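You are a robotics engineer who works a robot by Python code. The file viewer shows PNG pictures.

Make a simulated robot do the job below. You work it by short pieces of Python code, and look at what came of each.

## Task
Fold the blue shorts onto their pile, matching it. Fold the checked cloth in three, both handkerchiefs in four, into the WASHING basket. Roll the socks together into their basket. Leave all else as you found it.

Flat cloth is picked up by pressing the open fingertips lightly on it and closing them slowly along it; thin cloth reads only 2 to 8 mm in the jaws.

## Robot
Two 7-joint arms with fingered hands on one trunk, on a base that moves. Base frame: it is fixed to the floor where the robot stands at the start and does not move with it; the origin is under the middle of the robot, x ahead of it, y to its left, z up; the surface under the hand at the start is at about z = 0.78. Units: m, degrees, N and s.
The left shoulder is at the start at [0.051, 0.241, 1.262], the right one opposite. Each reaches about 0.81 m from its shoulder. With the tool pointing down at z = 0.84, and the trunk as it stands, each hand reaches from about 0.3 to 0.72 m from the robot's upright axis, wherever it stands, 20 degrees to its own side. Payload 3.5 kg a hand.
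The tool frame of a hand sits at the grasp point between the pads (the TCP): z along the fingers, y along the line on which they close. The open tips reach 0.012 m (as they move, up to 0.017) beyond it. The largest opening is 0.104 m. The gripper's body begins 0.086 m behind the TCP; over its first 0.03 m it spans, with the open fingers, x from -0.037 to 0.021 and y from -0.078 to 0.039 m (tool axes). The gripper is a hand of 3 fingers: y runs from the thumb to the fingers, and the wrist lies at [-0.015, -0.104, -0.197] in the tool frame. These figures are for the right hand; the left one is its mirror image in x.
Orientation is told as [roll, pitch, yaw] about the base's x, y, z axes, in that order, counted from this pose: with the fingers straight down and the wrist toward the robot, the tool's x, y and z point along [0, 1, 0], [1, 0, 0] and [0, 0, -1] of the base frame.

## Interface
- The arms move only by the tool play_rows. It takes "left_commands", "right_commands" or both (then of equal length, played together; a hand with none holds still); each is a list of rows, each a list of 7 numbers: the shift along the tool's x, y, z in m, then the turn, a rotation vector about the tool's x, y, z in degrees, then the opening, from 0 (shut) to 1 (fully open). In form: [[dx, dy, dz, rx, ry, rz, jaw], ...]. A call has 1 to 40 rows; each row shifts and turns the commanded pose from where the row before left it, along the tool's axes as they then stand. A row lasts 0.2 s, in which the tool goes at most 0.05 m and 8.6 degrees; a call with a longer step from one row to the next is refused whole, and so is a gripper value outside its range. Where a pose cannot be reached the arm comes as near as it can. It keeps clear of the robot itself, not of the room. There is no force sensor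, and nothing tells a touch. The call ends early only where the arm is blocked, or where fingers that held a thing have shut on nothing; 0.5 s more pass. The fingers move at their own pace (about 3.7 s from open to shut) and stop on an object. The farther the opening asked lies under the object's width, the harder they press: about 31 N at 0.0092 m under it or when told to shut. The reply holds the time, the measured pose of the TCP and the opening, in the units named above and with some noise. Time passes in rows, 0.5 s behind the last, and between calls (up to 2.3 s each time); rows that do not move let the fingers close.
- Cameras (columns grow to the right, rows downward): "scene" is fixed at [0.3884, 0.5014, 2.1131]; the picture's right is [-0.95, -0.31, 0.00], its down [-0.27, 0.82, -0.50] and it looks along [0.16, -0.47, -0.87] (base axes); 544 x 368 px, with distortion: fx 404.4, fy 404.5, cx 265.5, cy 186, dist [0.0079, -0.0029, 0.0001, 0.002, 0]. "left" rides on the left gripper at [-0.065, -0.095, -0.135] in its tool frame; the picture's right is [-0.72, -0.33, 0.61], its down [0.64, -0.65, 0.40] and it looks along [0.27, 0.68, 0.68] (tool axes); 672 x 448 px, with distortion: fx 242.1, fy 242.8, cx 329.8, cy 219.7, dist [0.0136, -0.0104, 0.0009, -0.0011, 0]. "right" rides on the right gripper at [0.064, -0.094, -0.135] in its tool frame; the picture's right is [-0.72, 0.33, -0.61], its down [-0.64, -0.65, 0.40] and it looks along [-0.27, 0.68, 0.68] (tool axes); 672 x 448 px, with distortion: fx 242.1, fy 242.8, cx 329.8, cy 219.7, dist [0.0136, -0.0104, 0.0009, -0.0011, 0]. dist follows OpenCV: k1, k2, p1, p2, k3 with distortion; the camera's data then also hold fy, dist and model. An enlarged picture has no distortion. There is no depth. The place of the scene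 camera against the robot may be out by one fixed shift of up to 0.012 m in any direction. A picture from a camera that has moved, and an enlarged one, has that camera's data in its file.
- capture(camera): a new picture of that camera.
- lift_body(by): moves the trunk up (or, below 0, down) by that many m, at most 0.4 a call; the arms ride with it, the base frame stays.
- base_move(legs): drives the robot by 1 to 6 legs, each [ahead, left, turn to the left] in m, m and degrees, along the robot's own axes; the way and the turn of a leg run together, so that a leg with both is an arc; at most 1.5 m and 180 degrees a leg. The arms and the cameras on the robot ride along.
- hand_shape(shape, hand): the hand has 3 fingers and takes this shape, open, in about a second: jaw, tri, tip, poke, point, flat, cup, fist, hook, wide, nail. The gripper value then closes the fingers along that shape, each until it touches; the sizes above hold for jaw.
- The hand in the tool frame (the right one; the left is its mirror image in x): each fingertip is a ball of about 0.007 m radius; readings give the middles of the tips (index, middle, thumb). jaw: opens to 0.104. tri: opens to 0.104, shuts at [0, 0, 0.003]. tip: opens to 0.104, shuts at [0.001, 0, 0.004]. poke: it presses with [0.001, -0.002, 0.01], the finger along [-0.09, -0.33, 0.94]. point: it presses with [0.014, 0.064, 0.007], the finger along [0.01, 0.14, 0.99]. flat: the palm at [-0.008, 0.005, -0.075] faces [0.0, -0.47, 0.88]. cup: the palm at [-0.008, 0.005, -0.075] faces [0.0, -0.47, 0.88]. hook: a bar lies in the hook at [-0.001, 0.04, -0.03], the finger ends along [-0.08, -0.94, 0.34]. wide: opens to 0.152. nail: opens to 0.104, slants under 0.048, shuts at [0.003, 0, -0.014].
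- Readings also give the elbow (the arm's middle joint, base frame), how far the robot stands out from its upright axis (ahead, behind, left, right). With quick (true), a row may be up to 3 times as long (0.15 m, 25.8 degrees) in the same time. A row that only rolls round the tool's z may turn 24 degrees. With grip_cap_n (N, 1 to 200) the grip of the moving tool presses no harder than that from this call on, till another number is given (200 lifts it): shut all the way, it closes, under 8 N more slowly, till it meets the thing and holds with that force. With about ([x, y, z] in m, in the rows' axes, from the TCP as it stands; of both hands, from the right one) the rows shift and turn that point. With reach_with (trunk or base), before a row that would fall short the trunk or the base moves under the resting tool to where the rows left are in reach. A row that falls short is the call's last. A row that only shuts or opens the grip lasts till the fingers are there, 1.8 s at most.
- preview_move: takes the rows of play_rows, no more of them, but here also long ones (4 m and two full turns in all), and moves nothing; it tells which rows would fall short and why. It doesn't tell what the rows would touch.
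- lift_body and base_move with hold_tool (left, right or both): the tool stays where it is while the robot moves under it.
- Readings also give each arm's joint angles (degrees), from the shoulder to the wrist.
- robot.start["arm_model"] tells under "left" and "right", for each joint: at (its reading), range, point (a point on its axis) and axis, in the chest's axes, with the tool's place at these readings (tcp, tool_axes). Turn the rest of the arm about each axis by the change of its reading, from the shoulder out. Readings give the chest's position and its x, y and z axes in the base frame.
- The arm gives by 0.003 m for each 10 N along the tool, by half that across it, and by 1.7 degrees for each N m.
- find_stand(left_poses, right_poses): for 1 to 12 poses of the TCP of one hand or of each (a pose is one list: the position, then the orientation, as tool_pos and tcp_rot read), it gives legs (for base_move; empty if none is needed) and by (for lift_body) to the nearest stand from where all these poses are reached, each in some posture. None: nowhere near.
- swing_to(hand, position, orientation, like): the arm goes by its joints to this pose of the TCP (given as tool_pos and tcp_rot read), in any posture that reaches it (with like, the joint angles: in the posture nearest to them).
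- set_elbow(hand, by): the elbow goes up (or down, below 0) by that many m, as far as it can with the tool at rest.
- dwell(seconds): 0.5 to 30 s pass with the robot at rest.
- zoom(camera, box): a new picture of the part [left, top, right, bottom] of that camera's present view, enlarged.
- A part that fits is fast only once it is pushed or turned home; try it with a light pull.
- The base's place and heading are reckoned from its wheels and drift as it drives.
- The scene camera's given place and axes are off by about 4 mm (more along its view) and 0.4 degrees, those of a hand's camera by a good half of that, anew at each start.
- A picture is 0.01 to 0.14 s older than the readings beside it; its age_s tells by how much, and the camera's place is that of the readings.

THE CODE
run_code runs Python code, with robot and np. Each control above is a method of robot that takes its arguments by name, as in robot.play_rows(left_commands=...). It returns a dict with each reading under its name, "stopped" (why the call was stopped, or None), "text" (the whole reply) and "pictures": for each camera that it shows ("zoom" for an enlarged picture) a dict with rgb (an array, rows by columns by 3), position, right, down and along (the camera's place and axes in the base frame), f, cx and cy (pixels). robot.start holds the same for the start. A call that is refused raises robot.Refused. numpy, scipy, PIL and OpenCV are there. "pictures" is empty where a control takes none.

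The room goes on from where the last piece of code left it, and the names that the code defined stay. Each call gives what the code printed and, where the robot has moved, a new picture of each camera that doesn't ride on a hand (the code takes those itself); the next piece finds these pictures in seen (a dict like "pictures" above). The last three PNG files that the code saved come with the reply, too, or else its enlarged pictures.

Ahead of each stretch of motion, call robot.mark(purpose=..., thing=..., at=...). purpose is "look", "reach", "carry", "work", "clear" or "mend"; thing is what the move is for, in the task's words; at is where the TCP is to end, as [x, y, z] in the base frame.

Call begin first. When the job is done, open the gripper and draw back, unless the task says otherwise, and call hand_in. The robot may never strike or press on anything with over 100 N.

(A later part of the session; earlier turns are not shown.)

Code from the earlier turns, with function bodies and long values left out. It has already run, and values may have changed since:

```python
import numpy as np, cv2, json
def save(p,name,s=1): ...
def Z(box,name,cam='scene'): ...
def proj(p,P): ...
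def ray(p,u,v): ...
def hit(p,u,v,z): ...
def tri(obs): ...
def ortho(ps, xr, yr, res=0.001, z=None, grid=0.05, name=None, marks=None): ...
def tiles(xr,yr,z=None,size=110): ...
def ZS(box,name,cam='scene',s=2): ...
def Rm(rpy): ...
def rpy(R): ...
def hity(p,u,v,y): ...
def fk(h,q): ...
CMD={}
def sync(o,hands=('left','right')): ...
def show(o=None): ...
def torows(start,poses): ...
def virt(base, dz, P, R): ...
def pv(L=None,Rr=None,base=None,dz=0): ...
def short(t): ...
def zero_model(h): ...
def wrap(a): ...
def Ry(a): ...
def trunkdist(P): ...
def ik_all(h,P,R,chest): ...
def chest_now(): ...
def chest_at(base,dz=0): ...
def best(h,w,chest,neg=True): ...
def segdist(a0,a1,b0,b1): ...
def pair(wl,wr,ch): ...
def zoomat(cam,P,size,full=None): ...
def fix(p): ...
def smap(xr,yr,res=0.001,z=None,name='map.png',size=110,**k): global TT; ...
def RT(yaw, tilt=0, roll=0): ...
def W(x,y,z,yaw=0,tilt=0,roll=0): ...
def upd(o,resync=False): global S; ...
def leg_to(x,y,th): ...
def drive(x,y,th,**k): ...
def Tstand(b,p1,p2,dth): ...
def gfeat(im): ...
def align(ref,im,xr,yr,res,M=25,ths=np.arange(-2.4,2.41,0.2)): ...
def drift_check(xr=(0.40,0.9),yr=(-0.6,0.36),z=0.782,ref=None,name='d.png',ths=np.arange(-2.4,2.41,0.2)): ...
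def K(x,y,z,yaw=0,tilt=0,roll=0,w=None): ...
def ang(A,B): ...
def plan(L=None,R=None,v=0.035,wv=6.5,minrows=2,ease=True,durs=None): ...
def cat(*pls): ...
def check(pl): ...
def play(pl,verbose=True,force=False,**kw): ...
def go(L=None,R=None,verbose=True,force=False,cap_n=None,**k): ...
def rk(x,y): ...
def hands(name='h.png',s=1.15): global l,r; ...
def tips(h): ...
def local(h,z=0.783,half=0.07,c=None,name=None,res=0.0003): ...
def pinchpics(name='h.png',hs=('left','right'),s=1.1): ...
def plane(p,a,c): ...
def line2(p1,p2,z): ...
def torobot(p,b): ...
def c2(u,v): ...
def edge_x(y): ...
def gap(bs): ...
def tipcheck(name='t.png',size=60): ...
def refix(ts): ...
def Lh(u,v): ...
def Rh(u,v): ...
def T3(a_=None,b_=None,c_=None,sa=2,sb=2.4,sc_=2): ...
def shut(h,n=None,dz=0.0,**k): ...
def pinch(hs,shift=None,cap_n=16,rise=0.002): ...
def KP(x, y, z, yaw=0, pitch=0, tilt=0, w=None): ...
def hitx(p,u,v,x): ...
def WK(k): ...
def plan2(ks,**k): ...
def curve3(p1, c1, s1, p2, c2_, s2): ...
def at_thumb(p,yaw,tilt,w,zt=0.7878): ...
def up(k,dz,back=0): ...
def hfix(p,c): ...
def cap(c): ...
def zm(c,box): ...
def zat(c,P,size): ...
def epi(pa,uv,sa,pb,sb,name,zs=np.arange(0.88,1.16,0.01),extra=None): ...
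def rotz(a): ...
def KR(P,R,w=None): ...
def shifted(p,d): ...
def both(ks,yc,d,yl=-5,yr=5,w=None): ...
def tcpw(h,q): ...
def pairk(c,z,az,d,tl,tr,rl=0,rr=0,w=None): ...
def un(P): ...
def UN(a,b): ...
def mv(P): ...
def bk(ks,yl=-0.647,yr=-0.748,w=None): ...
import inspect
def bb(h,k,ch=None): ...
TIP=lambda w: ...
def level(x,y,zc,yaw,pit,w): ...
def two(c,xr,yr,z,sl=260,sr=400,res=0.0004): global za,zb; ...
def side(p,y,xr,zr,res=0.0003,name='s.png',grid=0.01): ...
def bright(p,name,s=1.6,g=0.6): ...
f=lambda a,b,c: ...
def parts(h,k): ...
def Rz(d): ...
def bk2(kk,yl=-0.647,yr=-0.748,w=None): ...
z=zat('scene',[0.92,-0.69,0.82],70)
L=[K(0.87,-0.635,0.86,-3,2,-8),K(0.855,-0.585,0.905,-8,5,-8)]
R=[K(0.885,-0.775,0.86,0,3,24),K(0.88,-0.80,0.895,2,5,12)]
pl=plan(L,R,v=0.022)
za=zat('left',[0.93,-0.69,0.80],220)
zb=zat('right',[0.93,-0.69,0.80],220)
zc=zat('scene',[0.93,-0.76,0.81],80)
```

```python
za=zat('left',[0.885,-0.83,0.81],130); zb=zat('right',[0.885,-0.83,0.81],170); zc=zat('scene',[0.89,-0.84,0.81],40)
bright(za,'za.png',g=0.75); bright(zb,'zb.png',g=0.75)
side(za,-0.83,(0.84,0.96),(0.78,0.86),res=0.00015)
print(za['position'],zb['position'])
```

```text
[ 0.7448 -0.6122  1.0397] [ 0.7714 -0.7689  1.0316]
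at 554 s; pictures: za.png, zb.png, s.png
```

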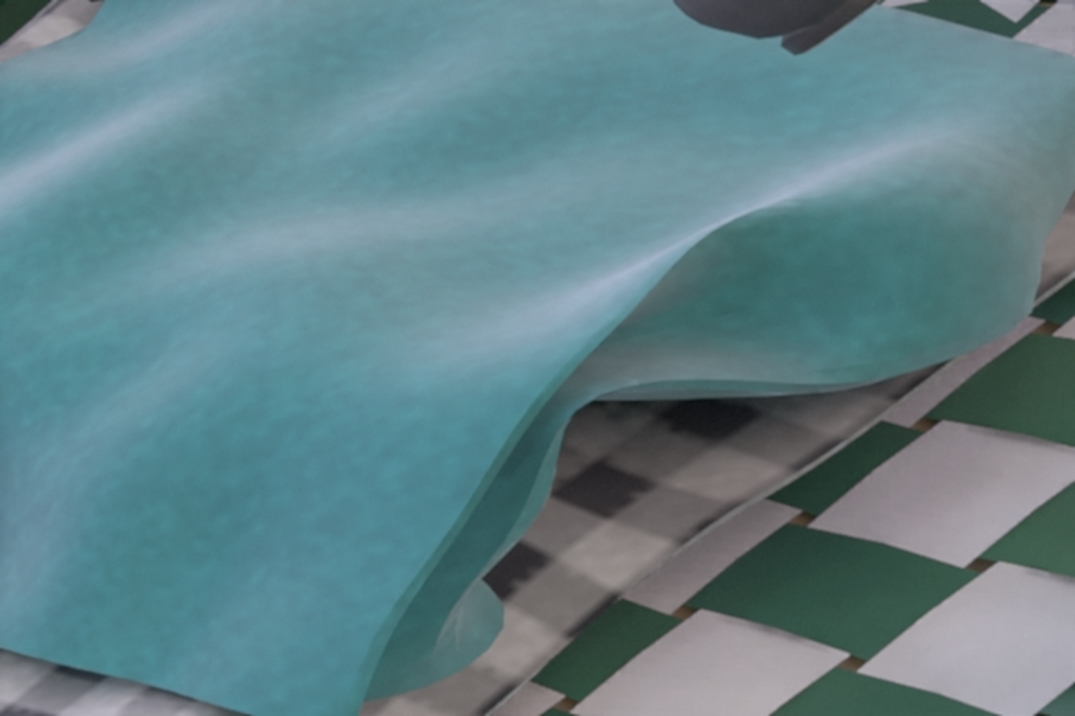

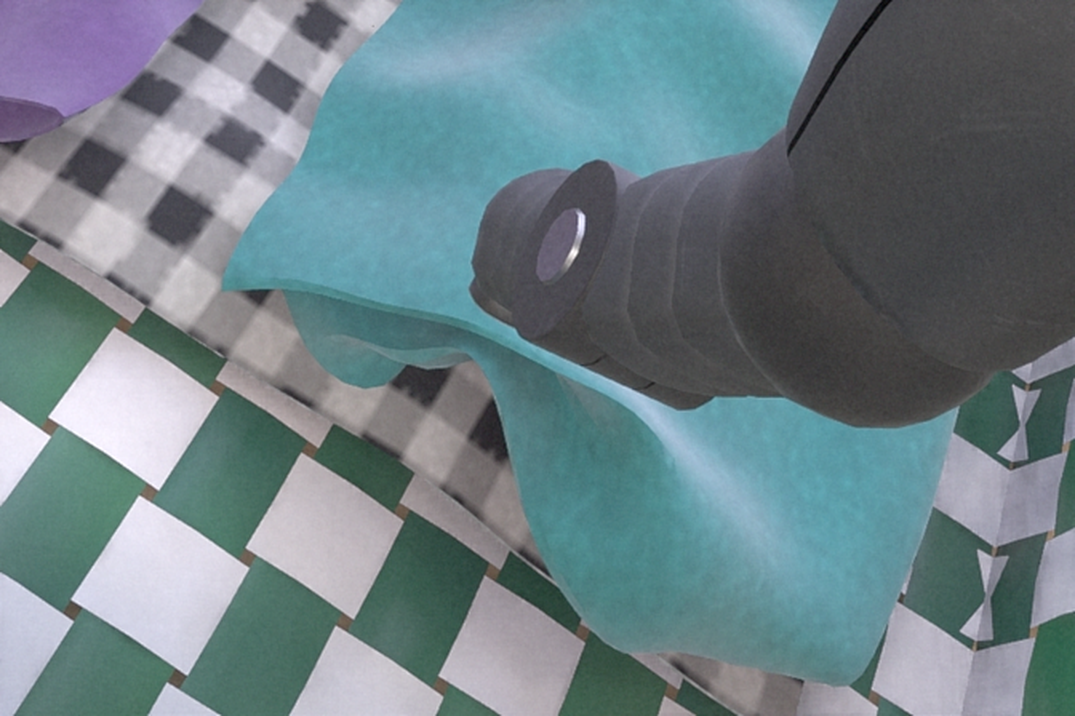

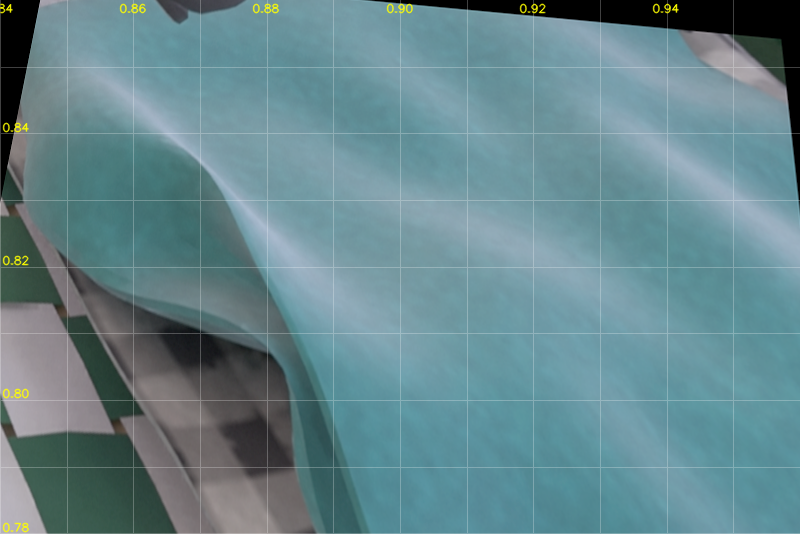

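```python
print('crest',T3((740,215),(650,420),sa=1.6,sb=1.6))
robot.mark(purpose="work",thing="teal handkerchief: pat it flat",at=[0.879,-0.86,0.805])
k=level(0.879,-0.86,0.799,80,12,0.04); upk=lambda k,d:(k[0]+[0,0,d],k[1],k[2])
R=[KP(0.88,-0.845,0.87,55,9,0,0.04),upk(k,0.035),k]
L=[K(0.845,-0.56,0.91,-12,5,-8),K(0.842,-0.535,0.905,-17,5,-8),K(0.84,-0.52,0.90,-20,5,-8)]
pl=plan(L,R,v=[0.03,0.02,0.011]); print(check(pl))
o=play(pl); print(tips('right'))
za=zat('left',[0.885,-0.83,0.81],130); bright(za,'za.png',g=0.75)
robot.mark(purpose="work",thing="purple handkerchief: pat it flat",at=[0.96,-0.69,0.806])
k2=level(0.966,-0.692,0.80,80,31,0.065)
R=[upk(k,0.035),KP(0.925,-0.775,0.865,80,23,-3,0.055),upk(k2,0.035),k2]
pl=plan(None,R,v=[0.018,0.032,0.028,0.011]); print(check(pl))
o=play(pl); print(tips('right'))
za=zat('left',[0.92,-0.75,0.81],230); bright(za,'zb.png',g=0.75)
zc=zat('scene',[0.93,-0.76,0.81],80); save(zc,'zc.png',2)
```

```text
crest (array([ 0.8762, -0.8411,  0.8266]), array([0.9, 0.9]))
(17, 'every row is in reach')
t 558.0 base [0.2115, -0.6966, 5.7] chest [0.2823, -0.6893, 1.1228]
left [0.8405, -0.5199, 0.8999] [-7.8, -5.1, -19.8] w 0.0362 err [ 0.5  0.1 -0.1] q [78.6, 32.2, -60.7, 85.8, 60.2, -62.0, 23.8] el [0.515, -0.284, 1.026]
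right [0.8785, -0.8619, 0.8039] [-11.7, -2.3, 80.2] w 0.0389 err [-0.5 -1.9  0.6] q [74.1, 37.5, -61.9, 62.8, 95.4, -59.0, -66.6] el [0.573, -1.066, 1.013]
[[ 0.8778 -0.8339  0.7996]
 [ 0.8949 -0.8373  0.803 ]
 [ 0.8747 -0.8897  0.7996]]
(14, 'every row is in reach')
t 561.4 base [0.2115, -0.6966, 5.7] chest [0.2821, -0.6893, 1.1233]
left [0.8406, -0.5202, 0.9001] [-7.8, -5.1, -19.8] w 0.0362 err [ 0.6 -0.2  0.1] q [79.4, 32.6, -62.2, 85.7, 60.9, -61.2, 24.3] el [0.515, -0.283, 1.03]
right [0.9655, -0.6938, 0.8046] [-30.6, -2.5, 80.1] w 0.065 err [-0.5 -1.8 -0.2] q [80.0, 7.1, -65.3, 35.6, 80.0, -38.6, -69.4] el [0.611, -0.91, 1.018]
[[ 0.9691 -0.6545  0.8003]
 [ 0.9839 -0.6556  0.8081]
 [ 0.9605 -0.7329  0.8002]]
at 561 s; pictures: scene, za.png, zb.png, zc.png
```

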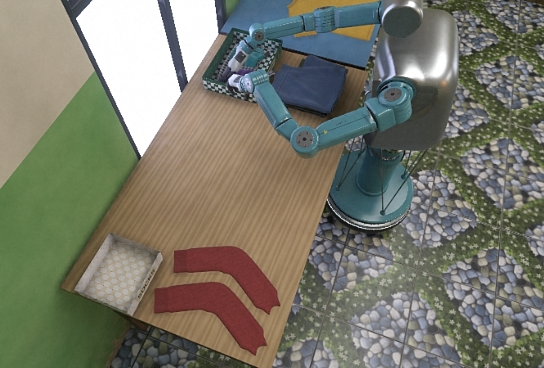

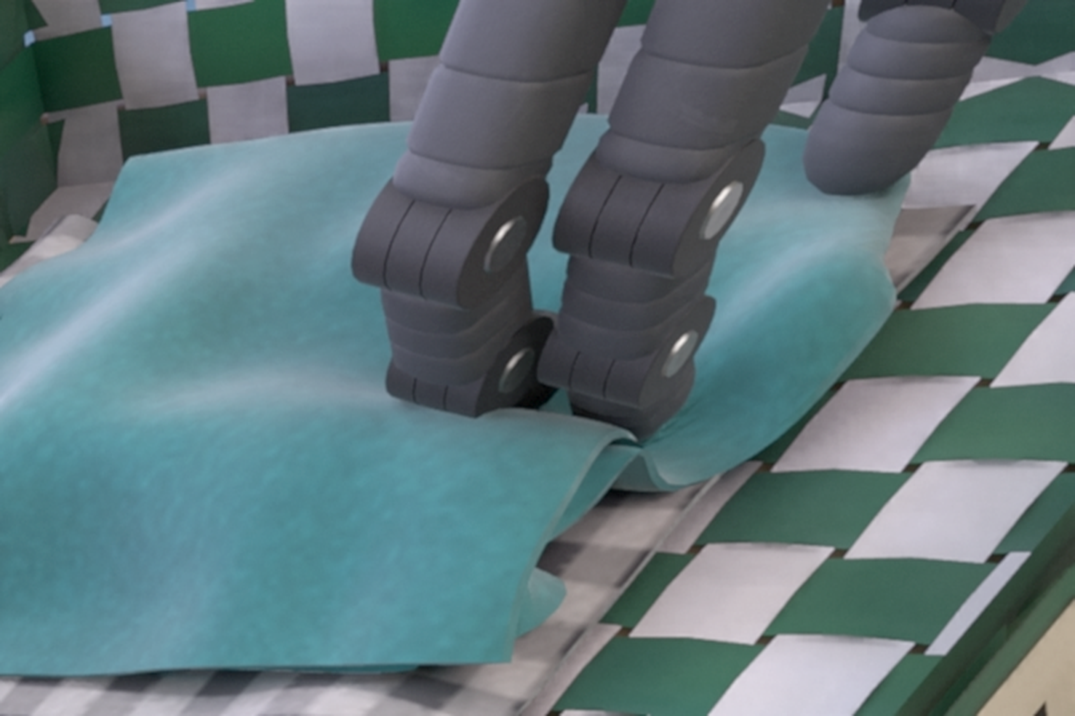

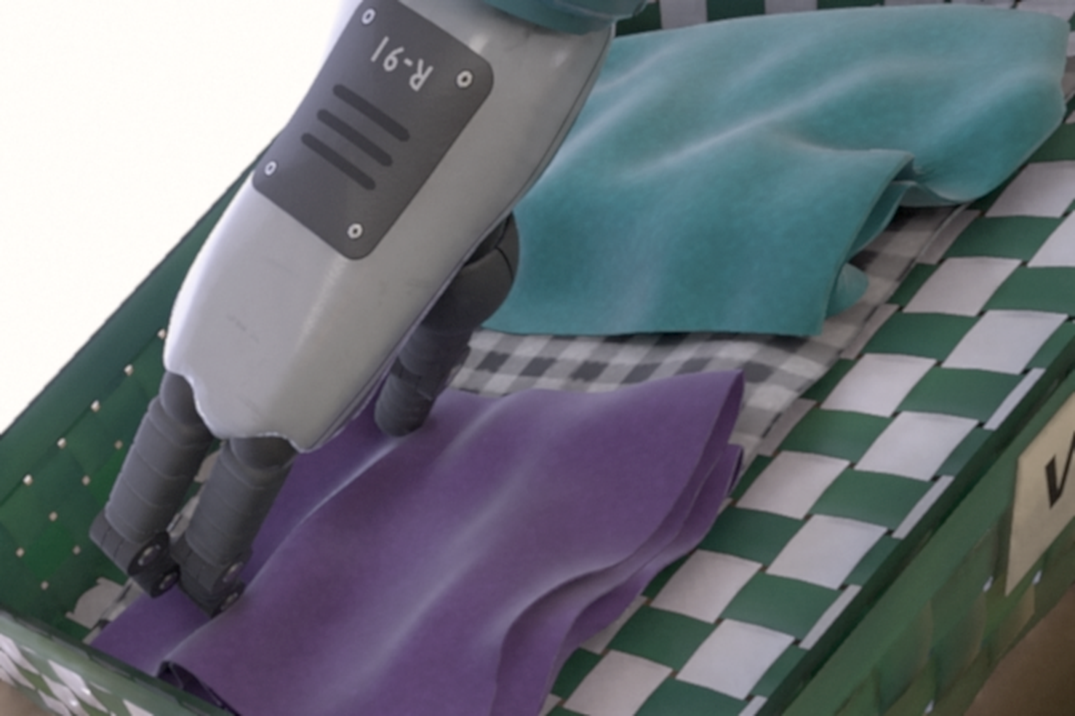

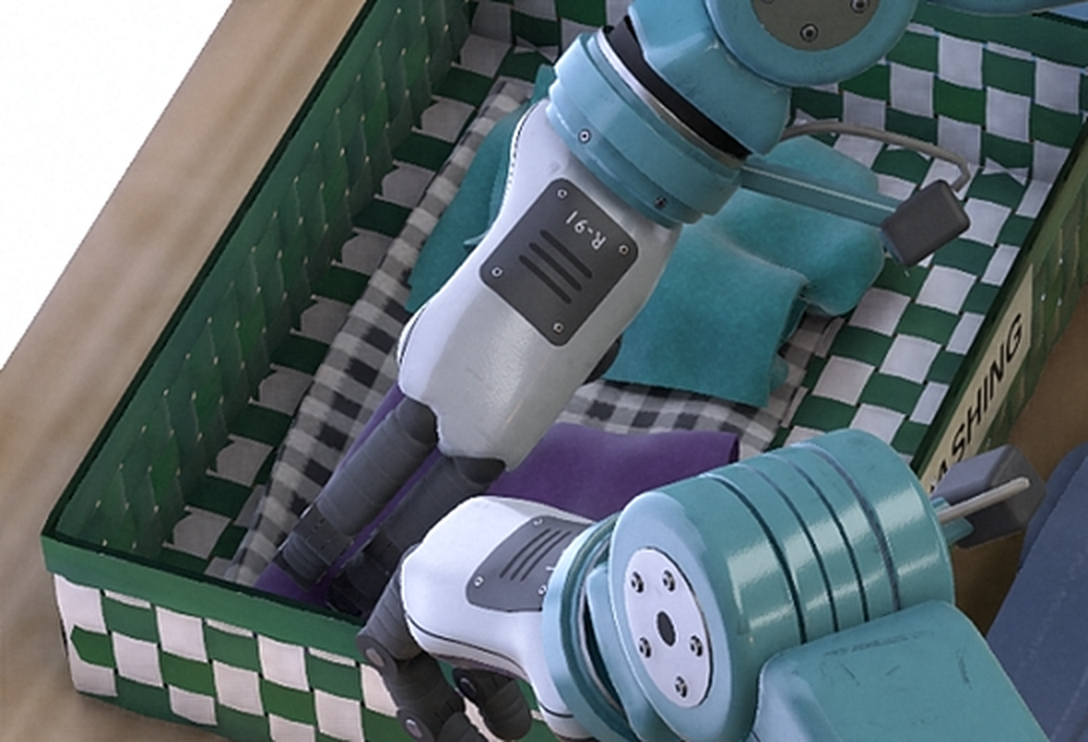

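```python
robot.mark(purpose="work",thing="purple handkerchief: smooth it",at=[0.925,-0.69,0.809])
R=[level(0.948,-0.692,0.802,80,25,0.065),level(0.925,-0.692,0.803,80,19,0.065),KP(0.91,-0.71,0.84,72,16,-3),KP(0.88,-0.76,0.90,45,12,0)]
pl=plan(None,R,v=[0.01,0.01,0.018,0.03]); print(check(pl))
o=play(pl)
two([0.92,-0.75,0.80],(0.82,1.03),(-0.93,-0.60),0.802,330,440,0.0005)
za=zat('left',[0.92,-0.75,0.81],230); bright(za,'za.png',g=0.75)
zc=zat('scene',[0.93,-0.76,0.81],80); save(zc,'zc.png',2)
```

```text
(13, 'every row is in reach')
t 564.4 base [0.2115, -0.6966, 5.7] chest [0.2824, -0.6894, 1.1227]
left [0.8406, -0.5202, 0.9] [-7.8, -5.1, -19.8] w 0.0362 err [ 0.6 -0.2  0. ] q [79.5, 32.6, -62.1, 85.8, 60.9, -61.3, 24.3] el [0.515, -0.282, 1.03]
right [0.8795, -0.7617, 0.8999] [-8.4, -8.4, 45.6] w 0.065 err [-0.5 -1.7 -0.1] q [81.9, 34.8, -67.1, 87.2, 58.2, -56.1, 8.9] el [0.5909, -1.051, 1.04]
at 564 s; pictures: scene, ab.png, za.png, zc.png
```

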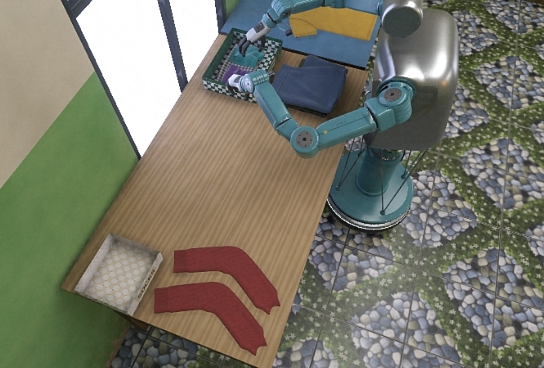

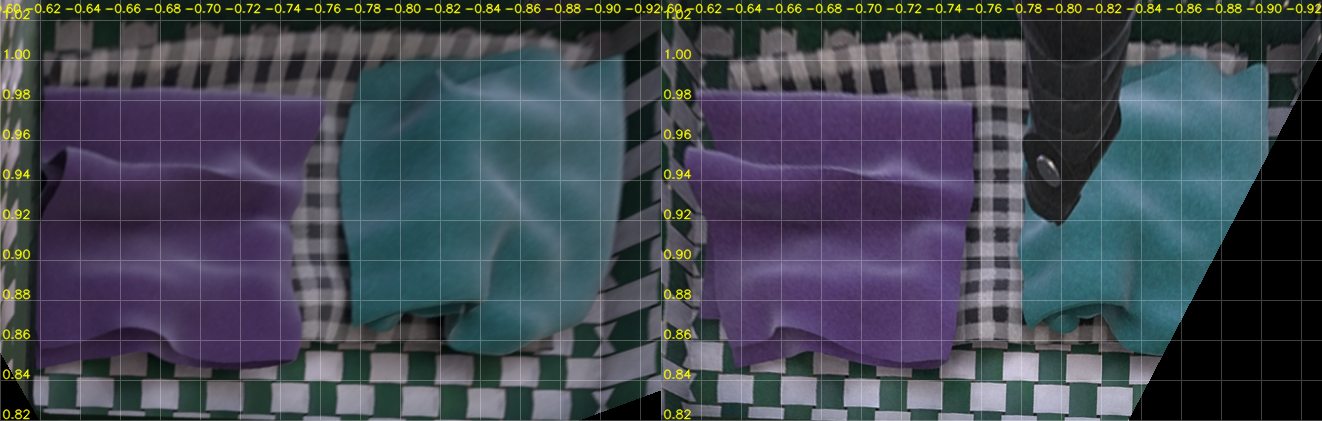

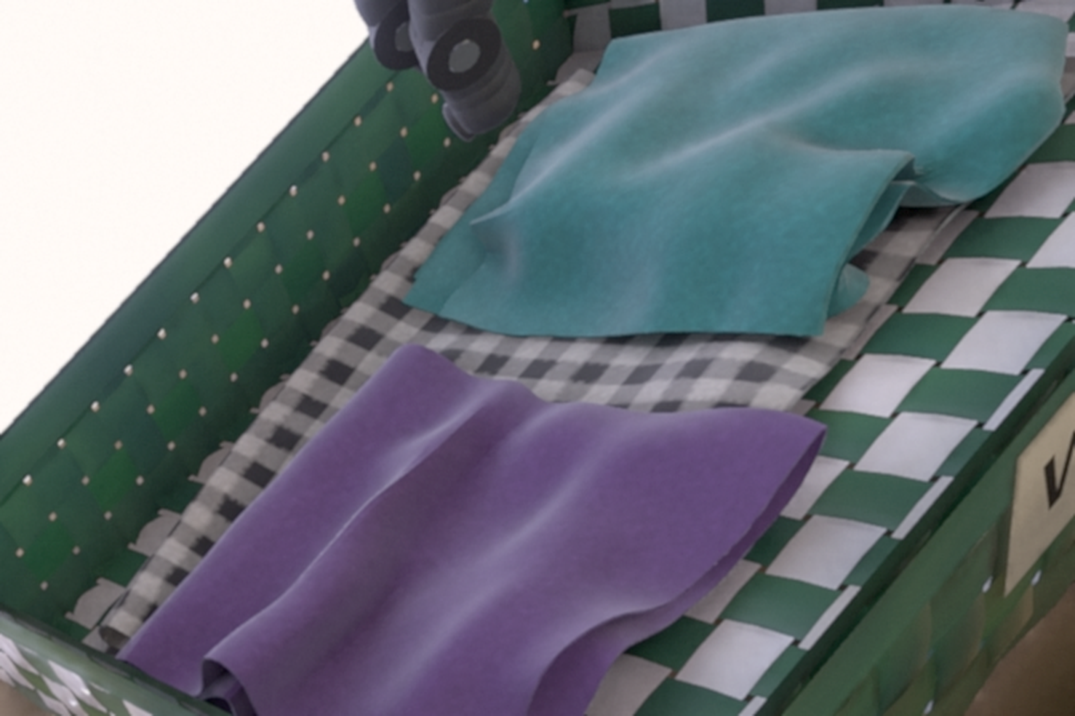

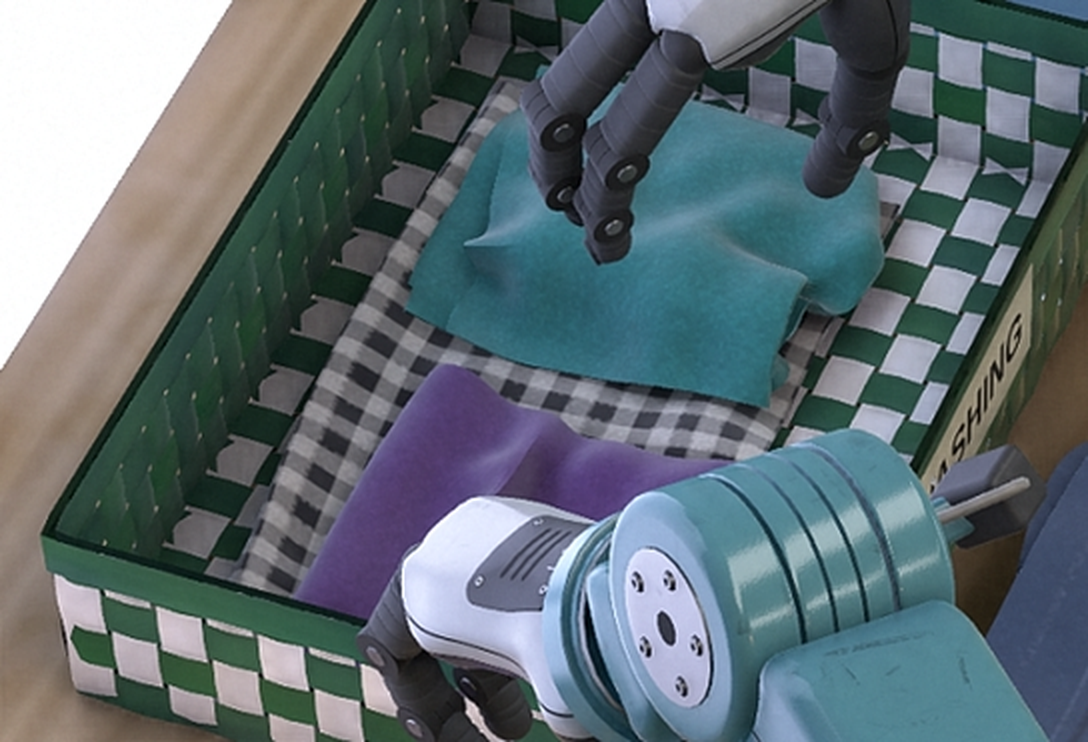

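```python
za=zat('left',[0.93,-0.68,0.80],150); zb=zat('right',[0.92,-0.68,0.80],190); zc=zat('scene',[0.94,-0.72,0.81],45)
bright(za,'za.png',g=0.75); bright(zb,'zb.png',g=0.75); save(zc,'zc.png',2)
```

```text
at 564 s; pictures: za.png, zb.png, zc.png
```

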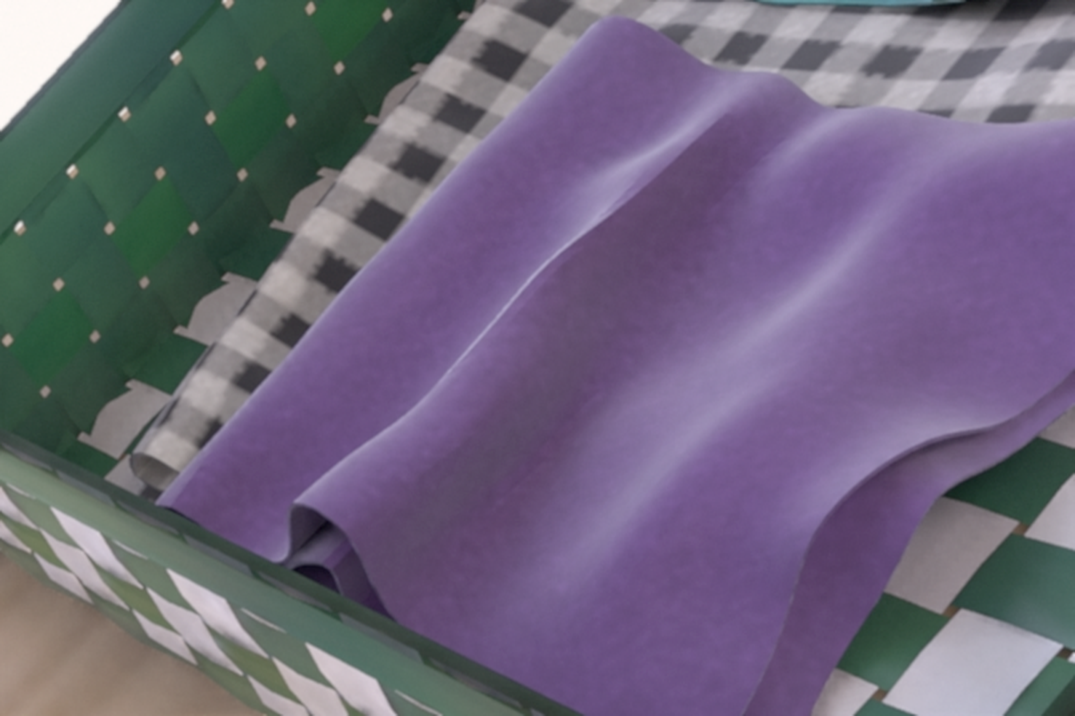

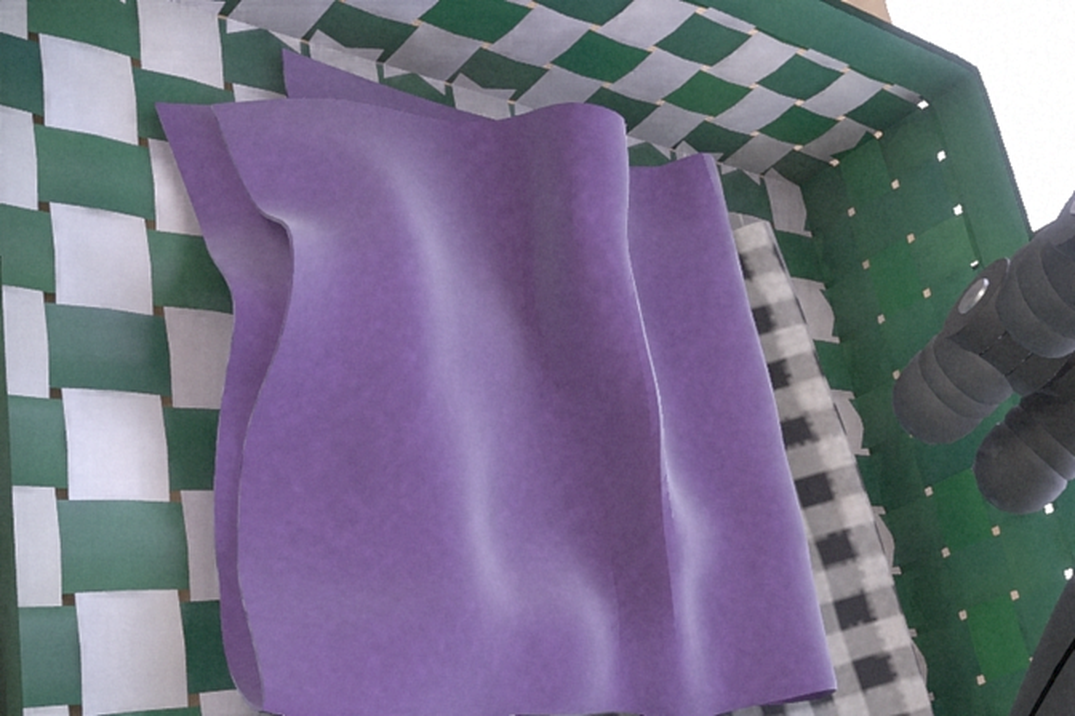

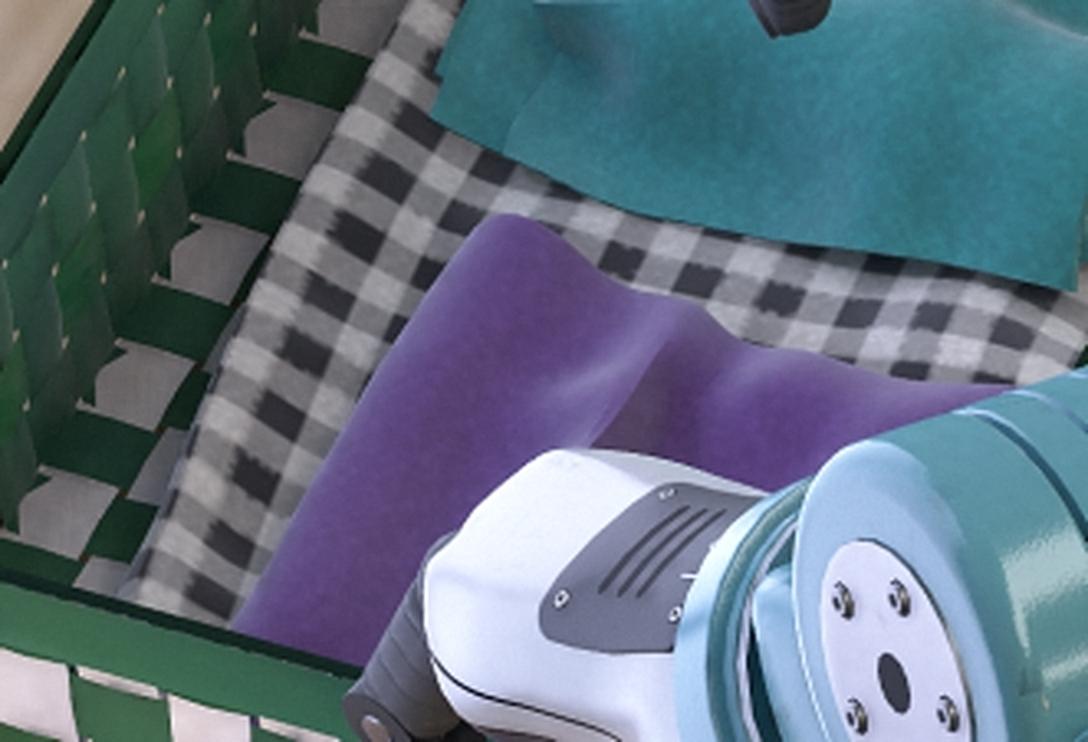

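```python
robot.mark(purpose="mend",thing="purple handkerchief: draw the ridge out",at=[0.985,-0.688,0.801])
k=level(0.963,-0.688,0.7962,82,31,0.065)
R=[KP(0.935,-0.715,0.865,72,24,-3),upk(k,0.028),k,level(0.985,-0.688,0.7962,82,36,0.065)]
pl=plan(None,R,v=[0.03,0.025,0.011,0.007]); print(check(pl))
o=play(pl); print(tips('right'))
two([0.92,-0.70,0.80],(0.82,1.03),(-0.80,-0.60),0.80,230,440,0.0004)
bright(za,'za.png',g=0.75); bright(zb,'zb.png',g=0.75)
```

```text
(14, 'every row is in reach')
t 567.7 base [0.2115, -0.6966, 5.7] chest [0.2823, -0.6891, 1.1227]
left [0.8406, -0.52, 0.9] [-7.8, -5.1, -19.8] w 0.0362 err [0.6 0.  0. ] q [79.5, 32.6, -62.2, 85.8, 60.9, -61.3, 24.3] el [0.515, -0.282, 1.03]
right [0.9852, -0.6896, 0.8013] [-35.6, -2.9, 82.5] w 0.065 err [ 0.2 -1.6  0.3] q [81.2, 0.3, -59.9, 20.6, 87.1, -35.3, -89.0] el [0.61, -0.875, 1.026]
[[ 0.9877 -0.6502  0.797 ]
 [ 1.0018 -0.6507  0.8061]
 [ 0.9821 -0.7289  0.7968]]
at 568 s; pictures: scene, ab.png, za.png, zb.png
```

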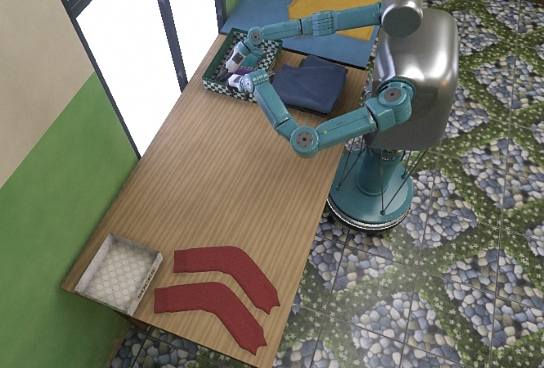

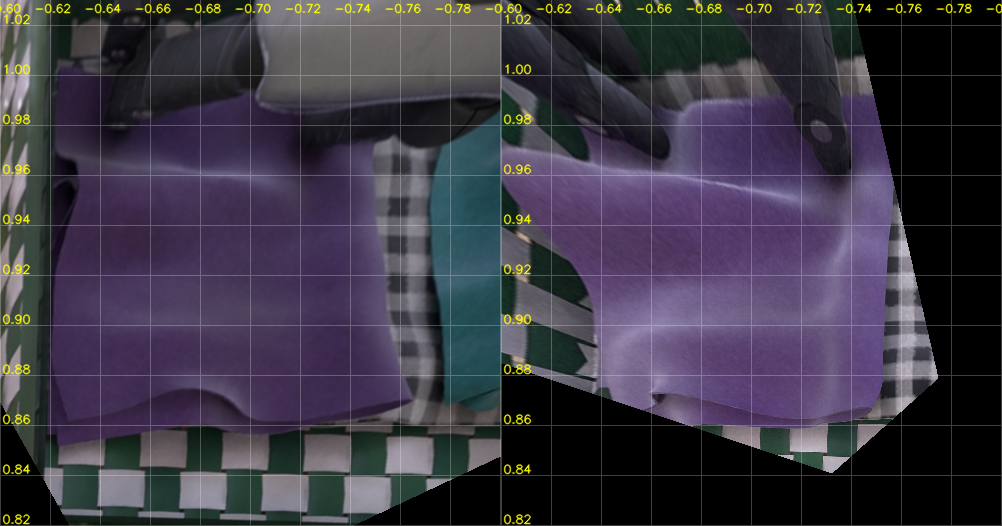

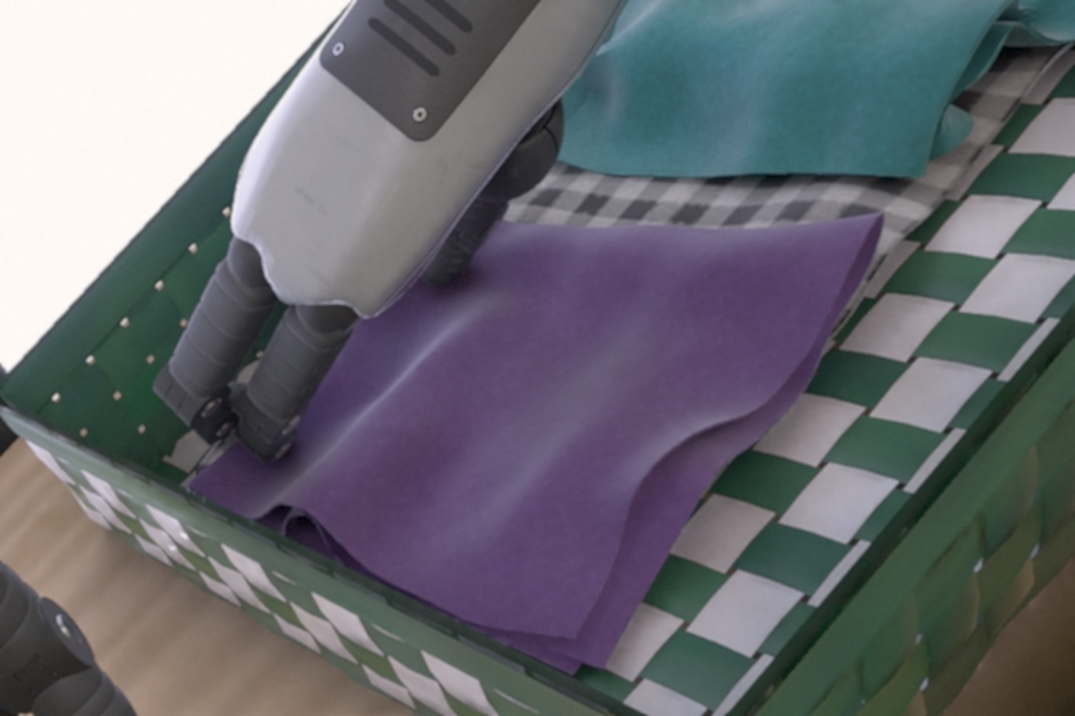

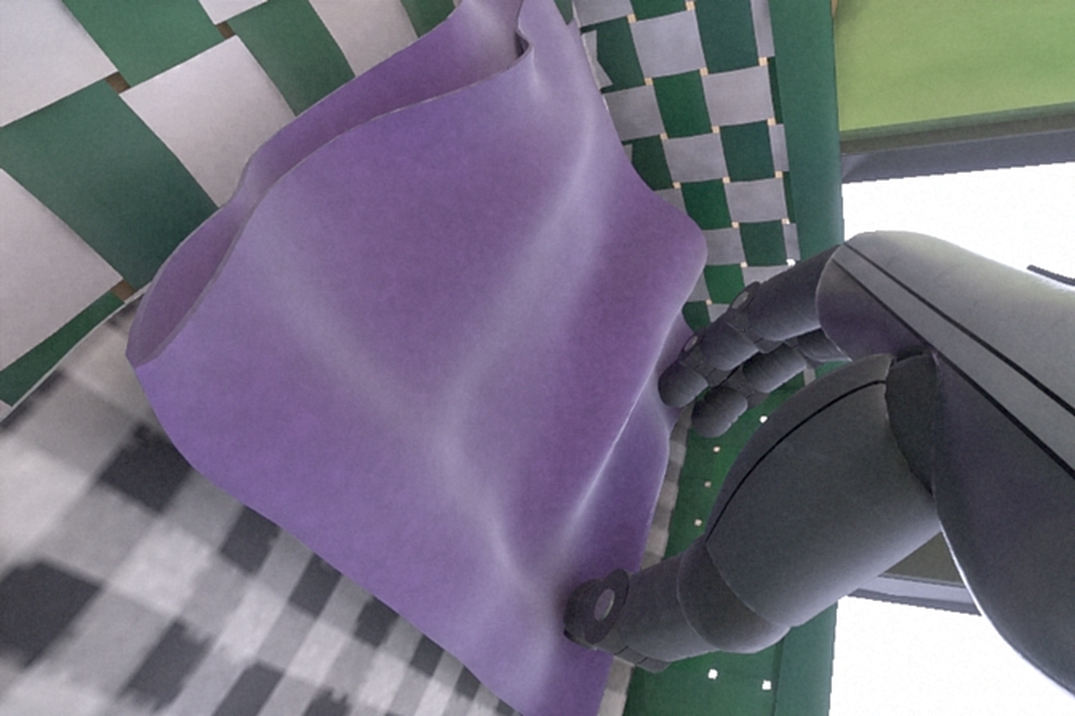

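```python
robot.mark(purpose="clear",thing="purple handkerchief",at=[0.80,-0.80,0.97])
k=CMD['right']
R=[(k[0]+[-0.003,0,0.035],k[1],k[2]),KP(0.92,-0.74,0.91,50,20,0,0.055),K(0.80,-0.82,0.98,15,12,0,w=0.04)]
L=[K(0.83,-0.515,0.915,-19,6,-7),K(0.80,-0.50,0.945,-15,8,-4),K(0.74,-0.47,0.98,-10,10,0,w=0.04)]
pl=plan(L,R,v=[0.016,0.035,0.04]); print(check(pl))
o=play(pl)
m=smap((0.40,1.14),(-0.05,0.42),0.0007,0.783,'m.png',size=90,grid=0.05)
z=zat('scene',[0.93,-0.76,0.81],85); save(z,'z.png',2)
z=zat('scene',[0.55,0.22,0.78],110); save(z,'z2.png',2)
for j_ in robot.start['arm_model']['right']['joints'] if 'joints' in robot.start['arm_model']['right'] else [robot.start['arm_model']['right']]: print(j_)
```

```text
(15, 'every row is in reach')
t 571.2 base [0.2115, -0.6966, 5.7] chest [0.2823, -0.6893, 1.1229]
left [0.7405, -0.4708, 0.9798] [-0.1, -10.0, -9.9] w 0.0391 err [ 0.5 -0.8 -0.2] q [81.2, 49.5, -57.5, 121.8, 51.2, -80.0, 48.8] el [0.462, -0.215, 1.058]
right [0.8, -0.8212, 0.9797] [-0.1, -12.0, 15.2] w 0.0409 err [ 0.  -1.2 -0.3] q [82.4, 48.5, -59.8, 118.7, 46.0, -80.2, 53.0] el [0.557, -1.114, 1.06]
{'at': [15.69, 20.06, -4.88, 138.91, 16.57, -109.33, 19.32], 'range': [[-66.0, 170.0], [-23.0, 147.0], [-147.0, 147.0], [2.0, 144.0], [-164.0, 164.0], [-115.0, 115.0], [-172.0, 172.0]], 'point': [[0.02, -0.1735, 0.0], [0.02, -0.2405, 0.0], [0.043, -0.2716, -0.0818], [0.1244, -0.3417, -0.2658], [0.1897, -0.3187, -0.2028], [0.2738, -0.2598, -0.0438], [0.3104, -0.2599, -0.0848]], 'axis': [[0.0, -1.0, 0.0], [-0.9628, 0.0, -0.2704], [0.254, -0.3429, -0.9044], [-0.0105, -0.936, 0.3519], [0.4443, 0.3109, 0.8402], [0.2453, -0.9442, 0.2197], [0.666, -0.0005, -0.746]], 'slides': [False, False, False, False, False, False, False], 'tcp': [0.3943, -0.2448, -0.2317], 'tool_axes': [[0.0015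, 1.0, 0.0007], [0.9966, -0.0016, 0.083], [0.083, 0.0005, -0.9966]]}
at 571 s; pictures: scene, m.png, z.png, z2.png
```

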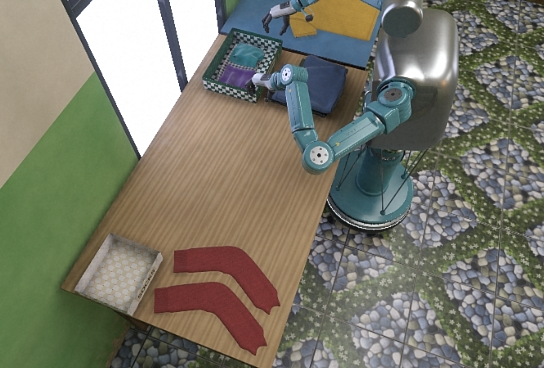

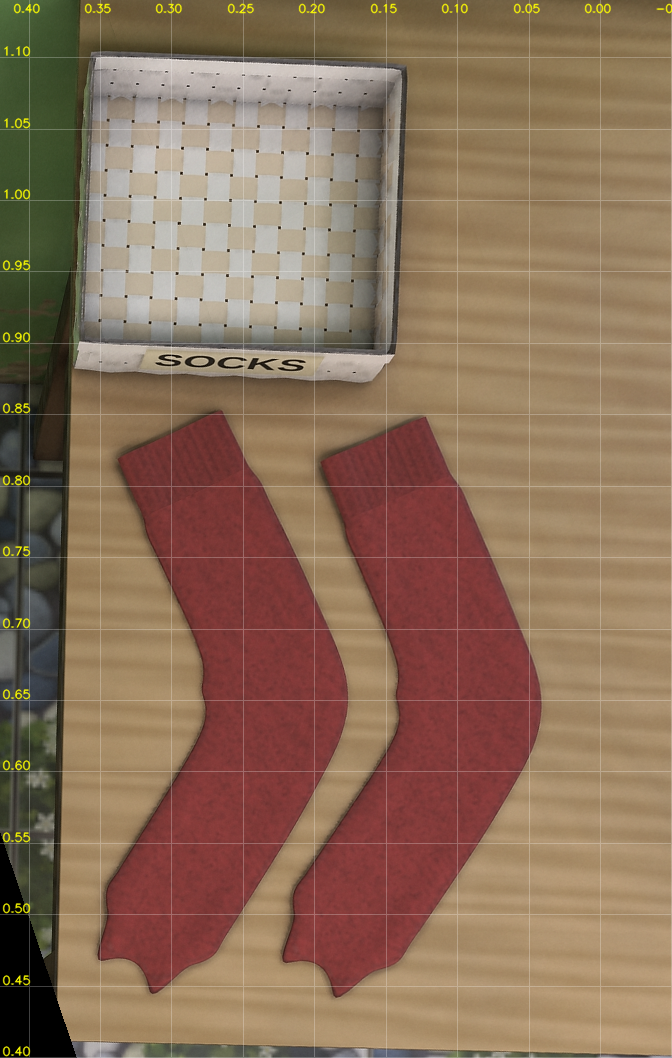

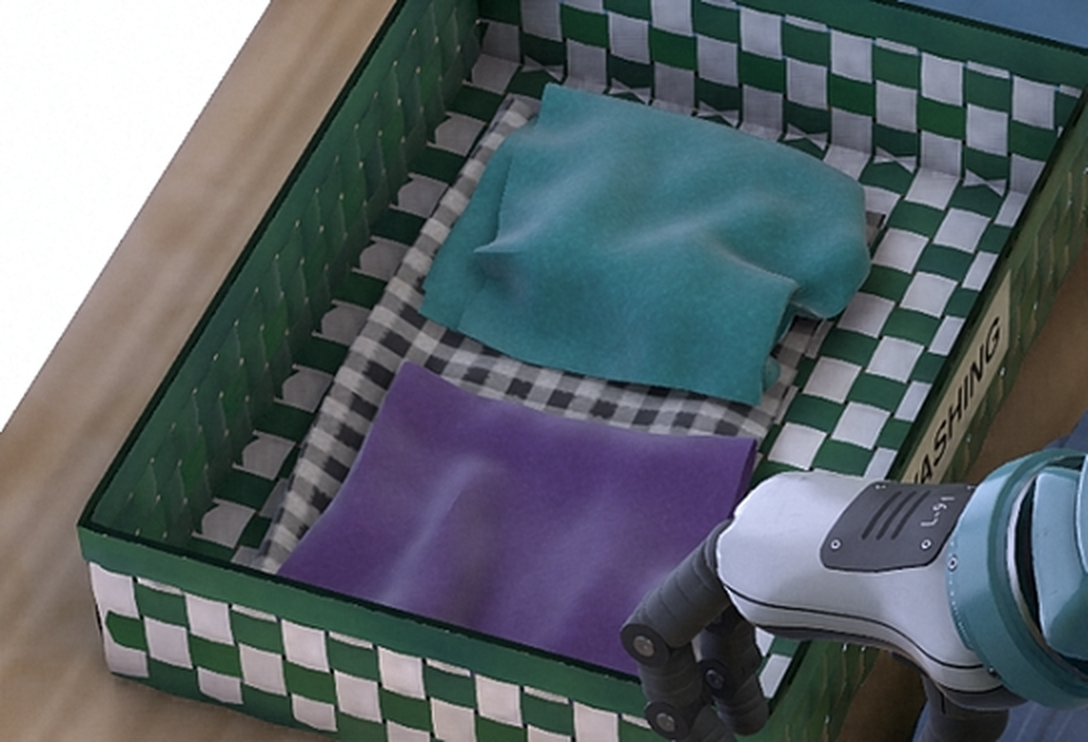

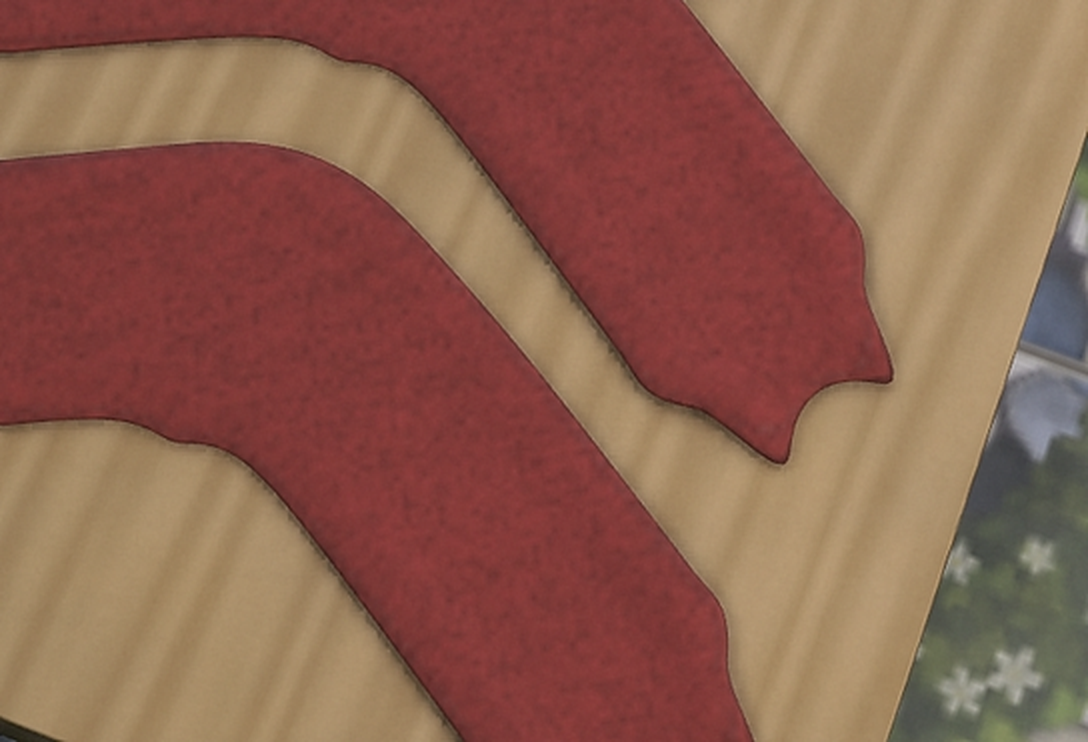

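```python
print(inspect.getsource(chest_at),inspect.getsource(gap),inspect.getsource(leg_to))
z0=0.79
stackL=[K(0.805,0.325,z0,-67,2),K(0.805,0.06,0.93,-67,2),K(0.80,0.185,0.80,-67,15)]
stackR=[K(0.49,0.335,z0,80,2),K(0.49,0.07,0.93,80,2),K(0.49,0.205,0.80,80,-10)]
flips=[K(0.47,0.19,z0,-30,5),K(0.53,0.155,0.82,-30,-25),K(0.51,0.165,0.797,-30,25),K(0.60,0.115,0.82,-30,-30),K(0.57,0.13,0.80,-25,33),K(0.68,0.10,0.83,-5,-30),K(0.63,0.10,0.80,0,33),K(0.74,0.12,0.83,20,-25),K(0.69,0.11,0.80,22,33)]
drop=[K(0.97,0.24,0.84,5,30)]
res=[]
for bx in (0.08,0.13,0.18):
  for by in (0.0,0.1,0.2,0.3):
    for th in (-15,0,15):
      for dz in (-0.14,-0.05):
        c=chest_at((bx,by,th),dz)
        m=lambda h,kk:[int(best(h,WK(k),c)[0]) for k in kk]
        a,b=m('left',stackL),m('right',stackR)
        if min(a+b)<5: continue
        fl,fr=m('left',flips),m('right',flips)
        res.append((min(a+b),min(fl),min(fr),bx,by,th,dz,fl,fr,m('left',drop),m('right',drop)))
res.sort(key=lambda r_:-min(r_[0],max(r_[1],r_[2])))
for r_ in res[:14]: print(r_)
```

```text
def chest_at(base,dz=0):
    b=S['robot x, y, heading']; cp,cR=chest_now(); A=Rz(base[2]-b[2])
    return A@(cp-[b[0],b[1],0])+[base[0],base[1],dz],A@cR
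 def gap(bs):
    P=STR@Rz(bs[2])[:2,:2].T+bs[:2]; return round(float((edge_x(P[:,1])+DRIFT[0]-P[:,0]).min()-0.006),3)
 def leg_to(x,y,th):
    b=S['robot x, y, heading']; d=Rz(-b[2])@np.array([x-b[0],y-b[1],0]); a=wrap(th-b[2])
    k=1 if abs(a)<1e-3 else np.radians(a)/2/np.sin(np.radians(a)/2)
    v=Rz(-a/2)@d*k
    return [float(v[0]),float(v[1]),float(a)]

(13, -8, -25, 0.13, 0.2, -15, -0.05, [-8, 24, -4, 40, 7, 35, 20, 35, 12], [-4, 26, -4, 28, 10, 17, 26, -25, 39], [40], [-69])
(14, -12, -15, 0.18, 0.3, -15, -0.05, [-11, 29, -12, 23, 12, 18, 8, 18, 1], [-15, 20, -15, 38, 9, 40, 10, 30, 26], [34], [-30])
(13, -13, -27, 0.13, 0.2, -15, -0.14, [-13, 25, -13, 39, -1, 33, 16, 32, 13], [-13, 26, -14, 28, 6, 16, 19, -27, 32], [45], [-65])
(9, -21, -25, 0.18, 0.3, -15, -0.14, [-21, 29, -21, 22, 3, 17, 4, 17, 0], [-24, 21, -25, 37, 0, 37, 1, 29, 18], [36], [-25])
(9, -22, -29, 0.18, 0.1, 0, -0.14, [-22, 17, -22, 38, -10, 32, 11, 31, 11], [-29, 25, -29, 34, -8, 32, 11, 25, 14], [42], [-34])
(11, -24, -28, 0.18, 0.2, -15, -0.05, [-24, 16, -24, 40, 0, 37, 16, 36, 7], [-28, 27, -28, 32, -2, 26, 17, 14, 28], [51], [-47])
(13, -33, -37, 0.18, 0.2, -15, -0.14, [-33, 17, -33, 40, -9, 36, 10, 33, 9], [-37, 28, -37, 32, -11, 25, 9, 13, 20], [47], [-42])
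at 571 s; pictures: none, as the robot has not moved
```

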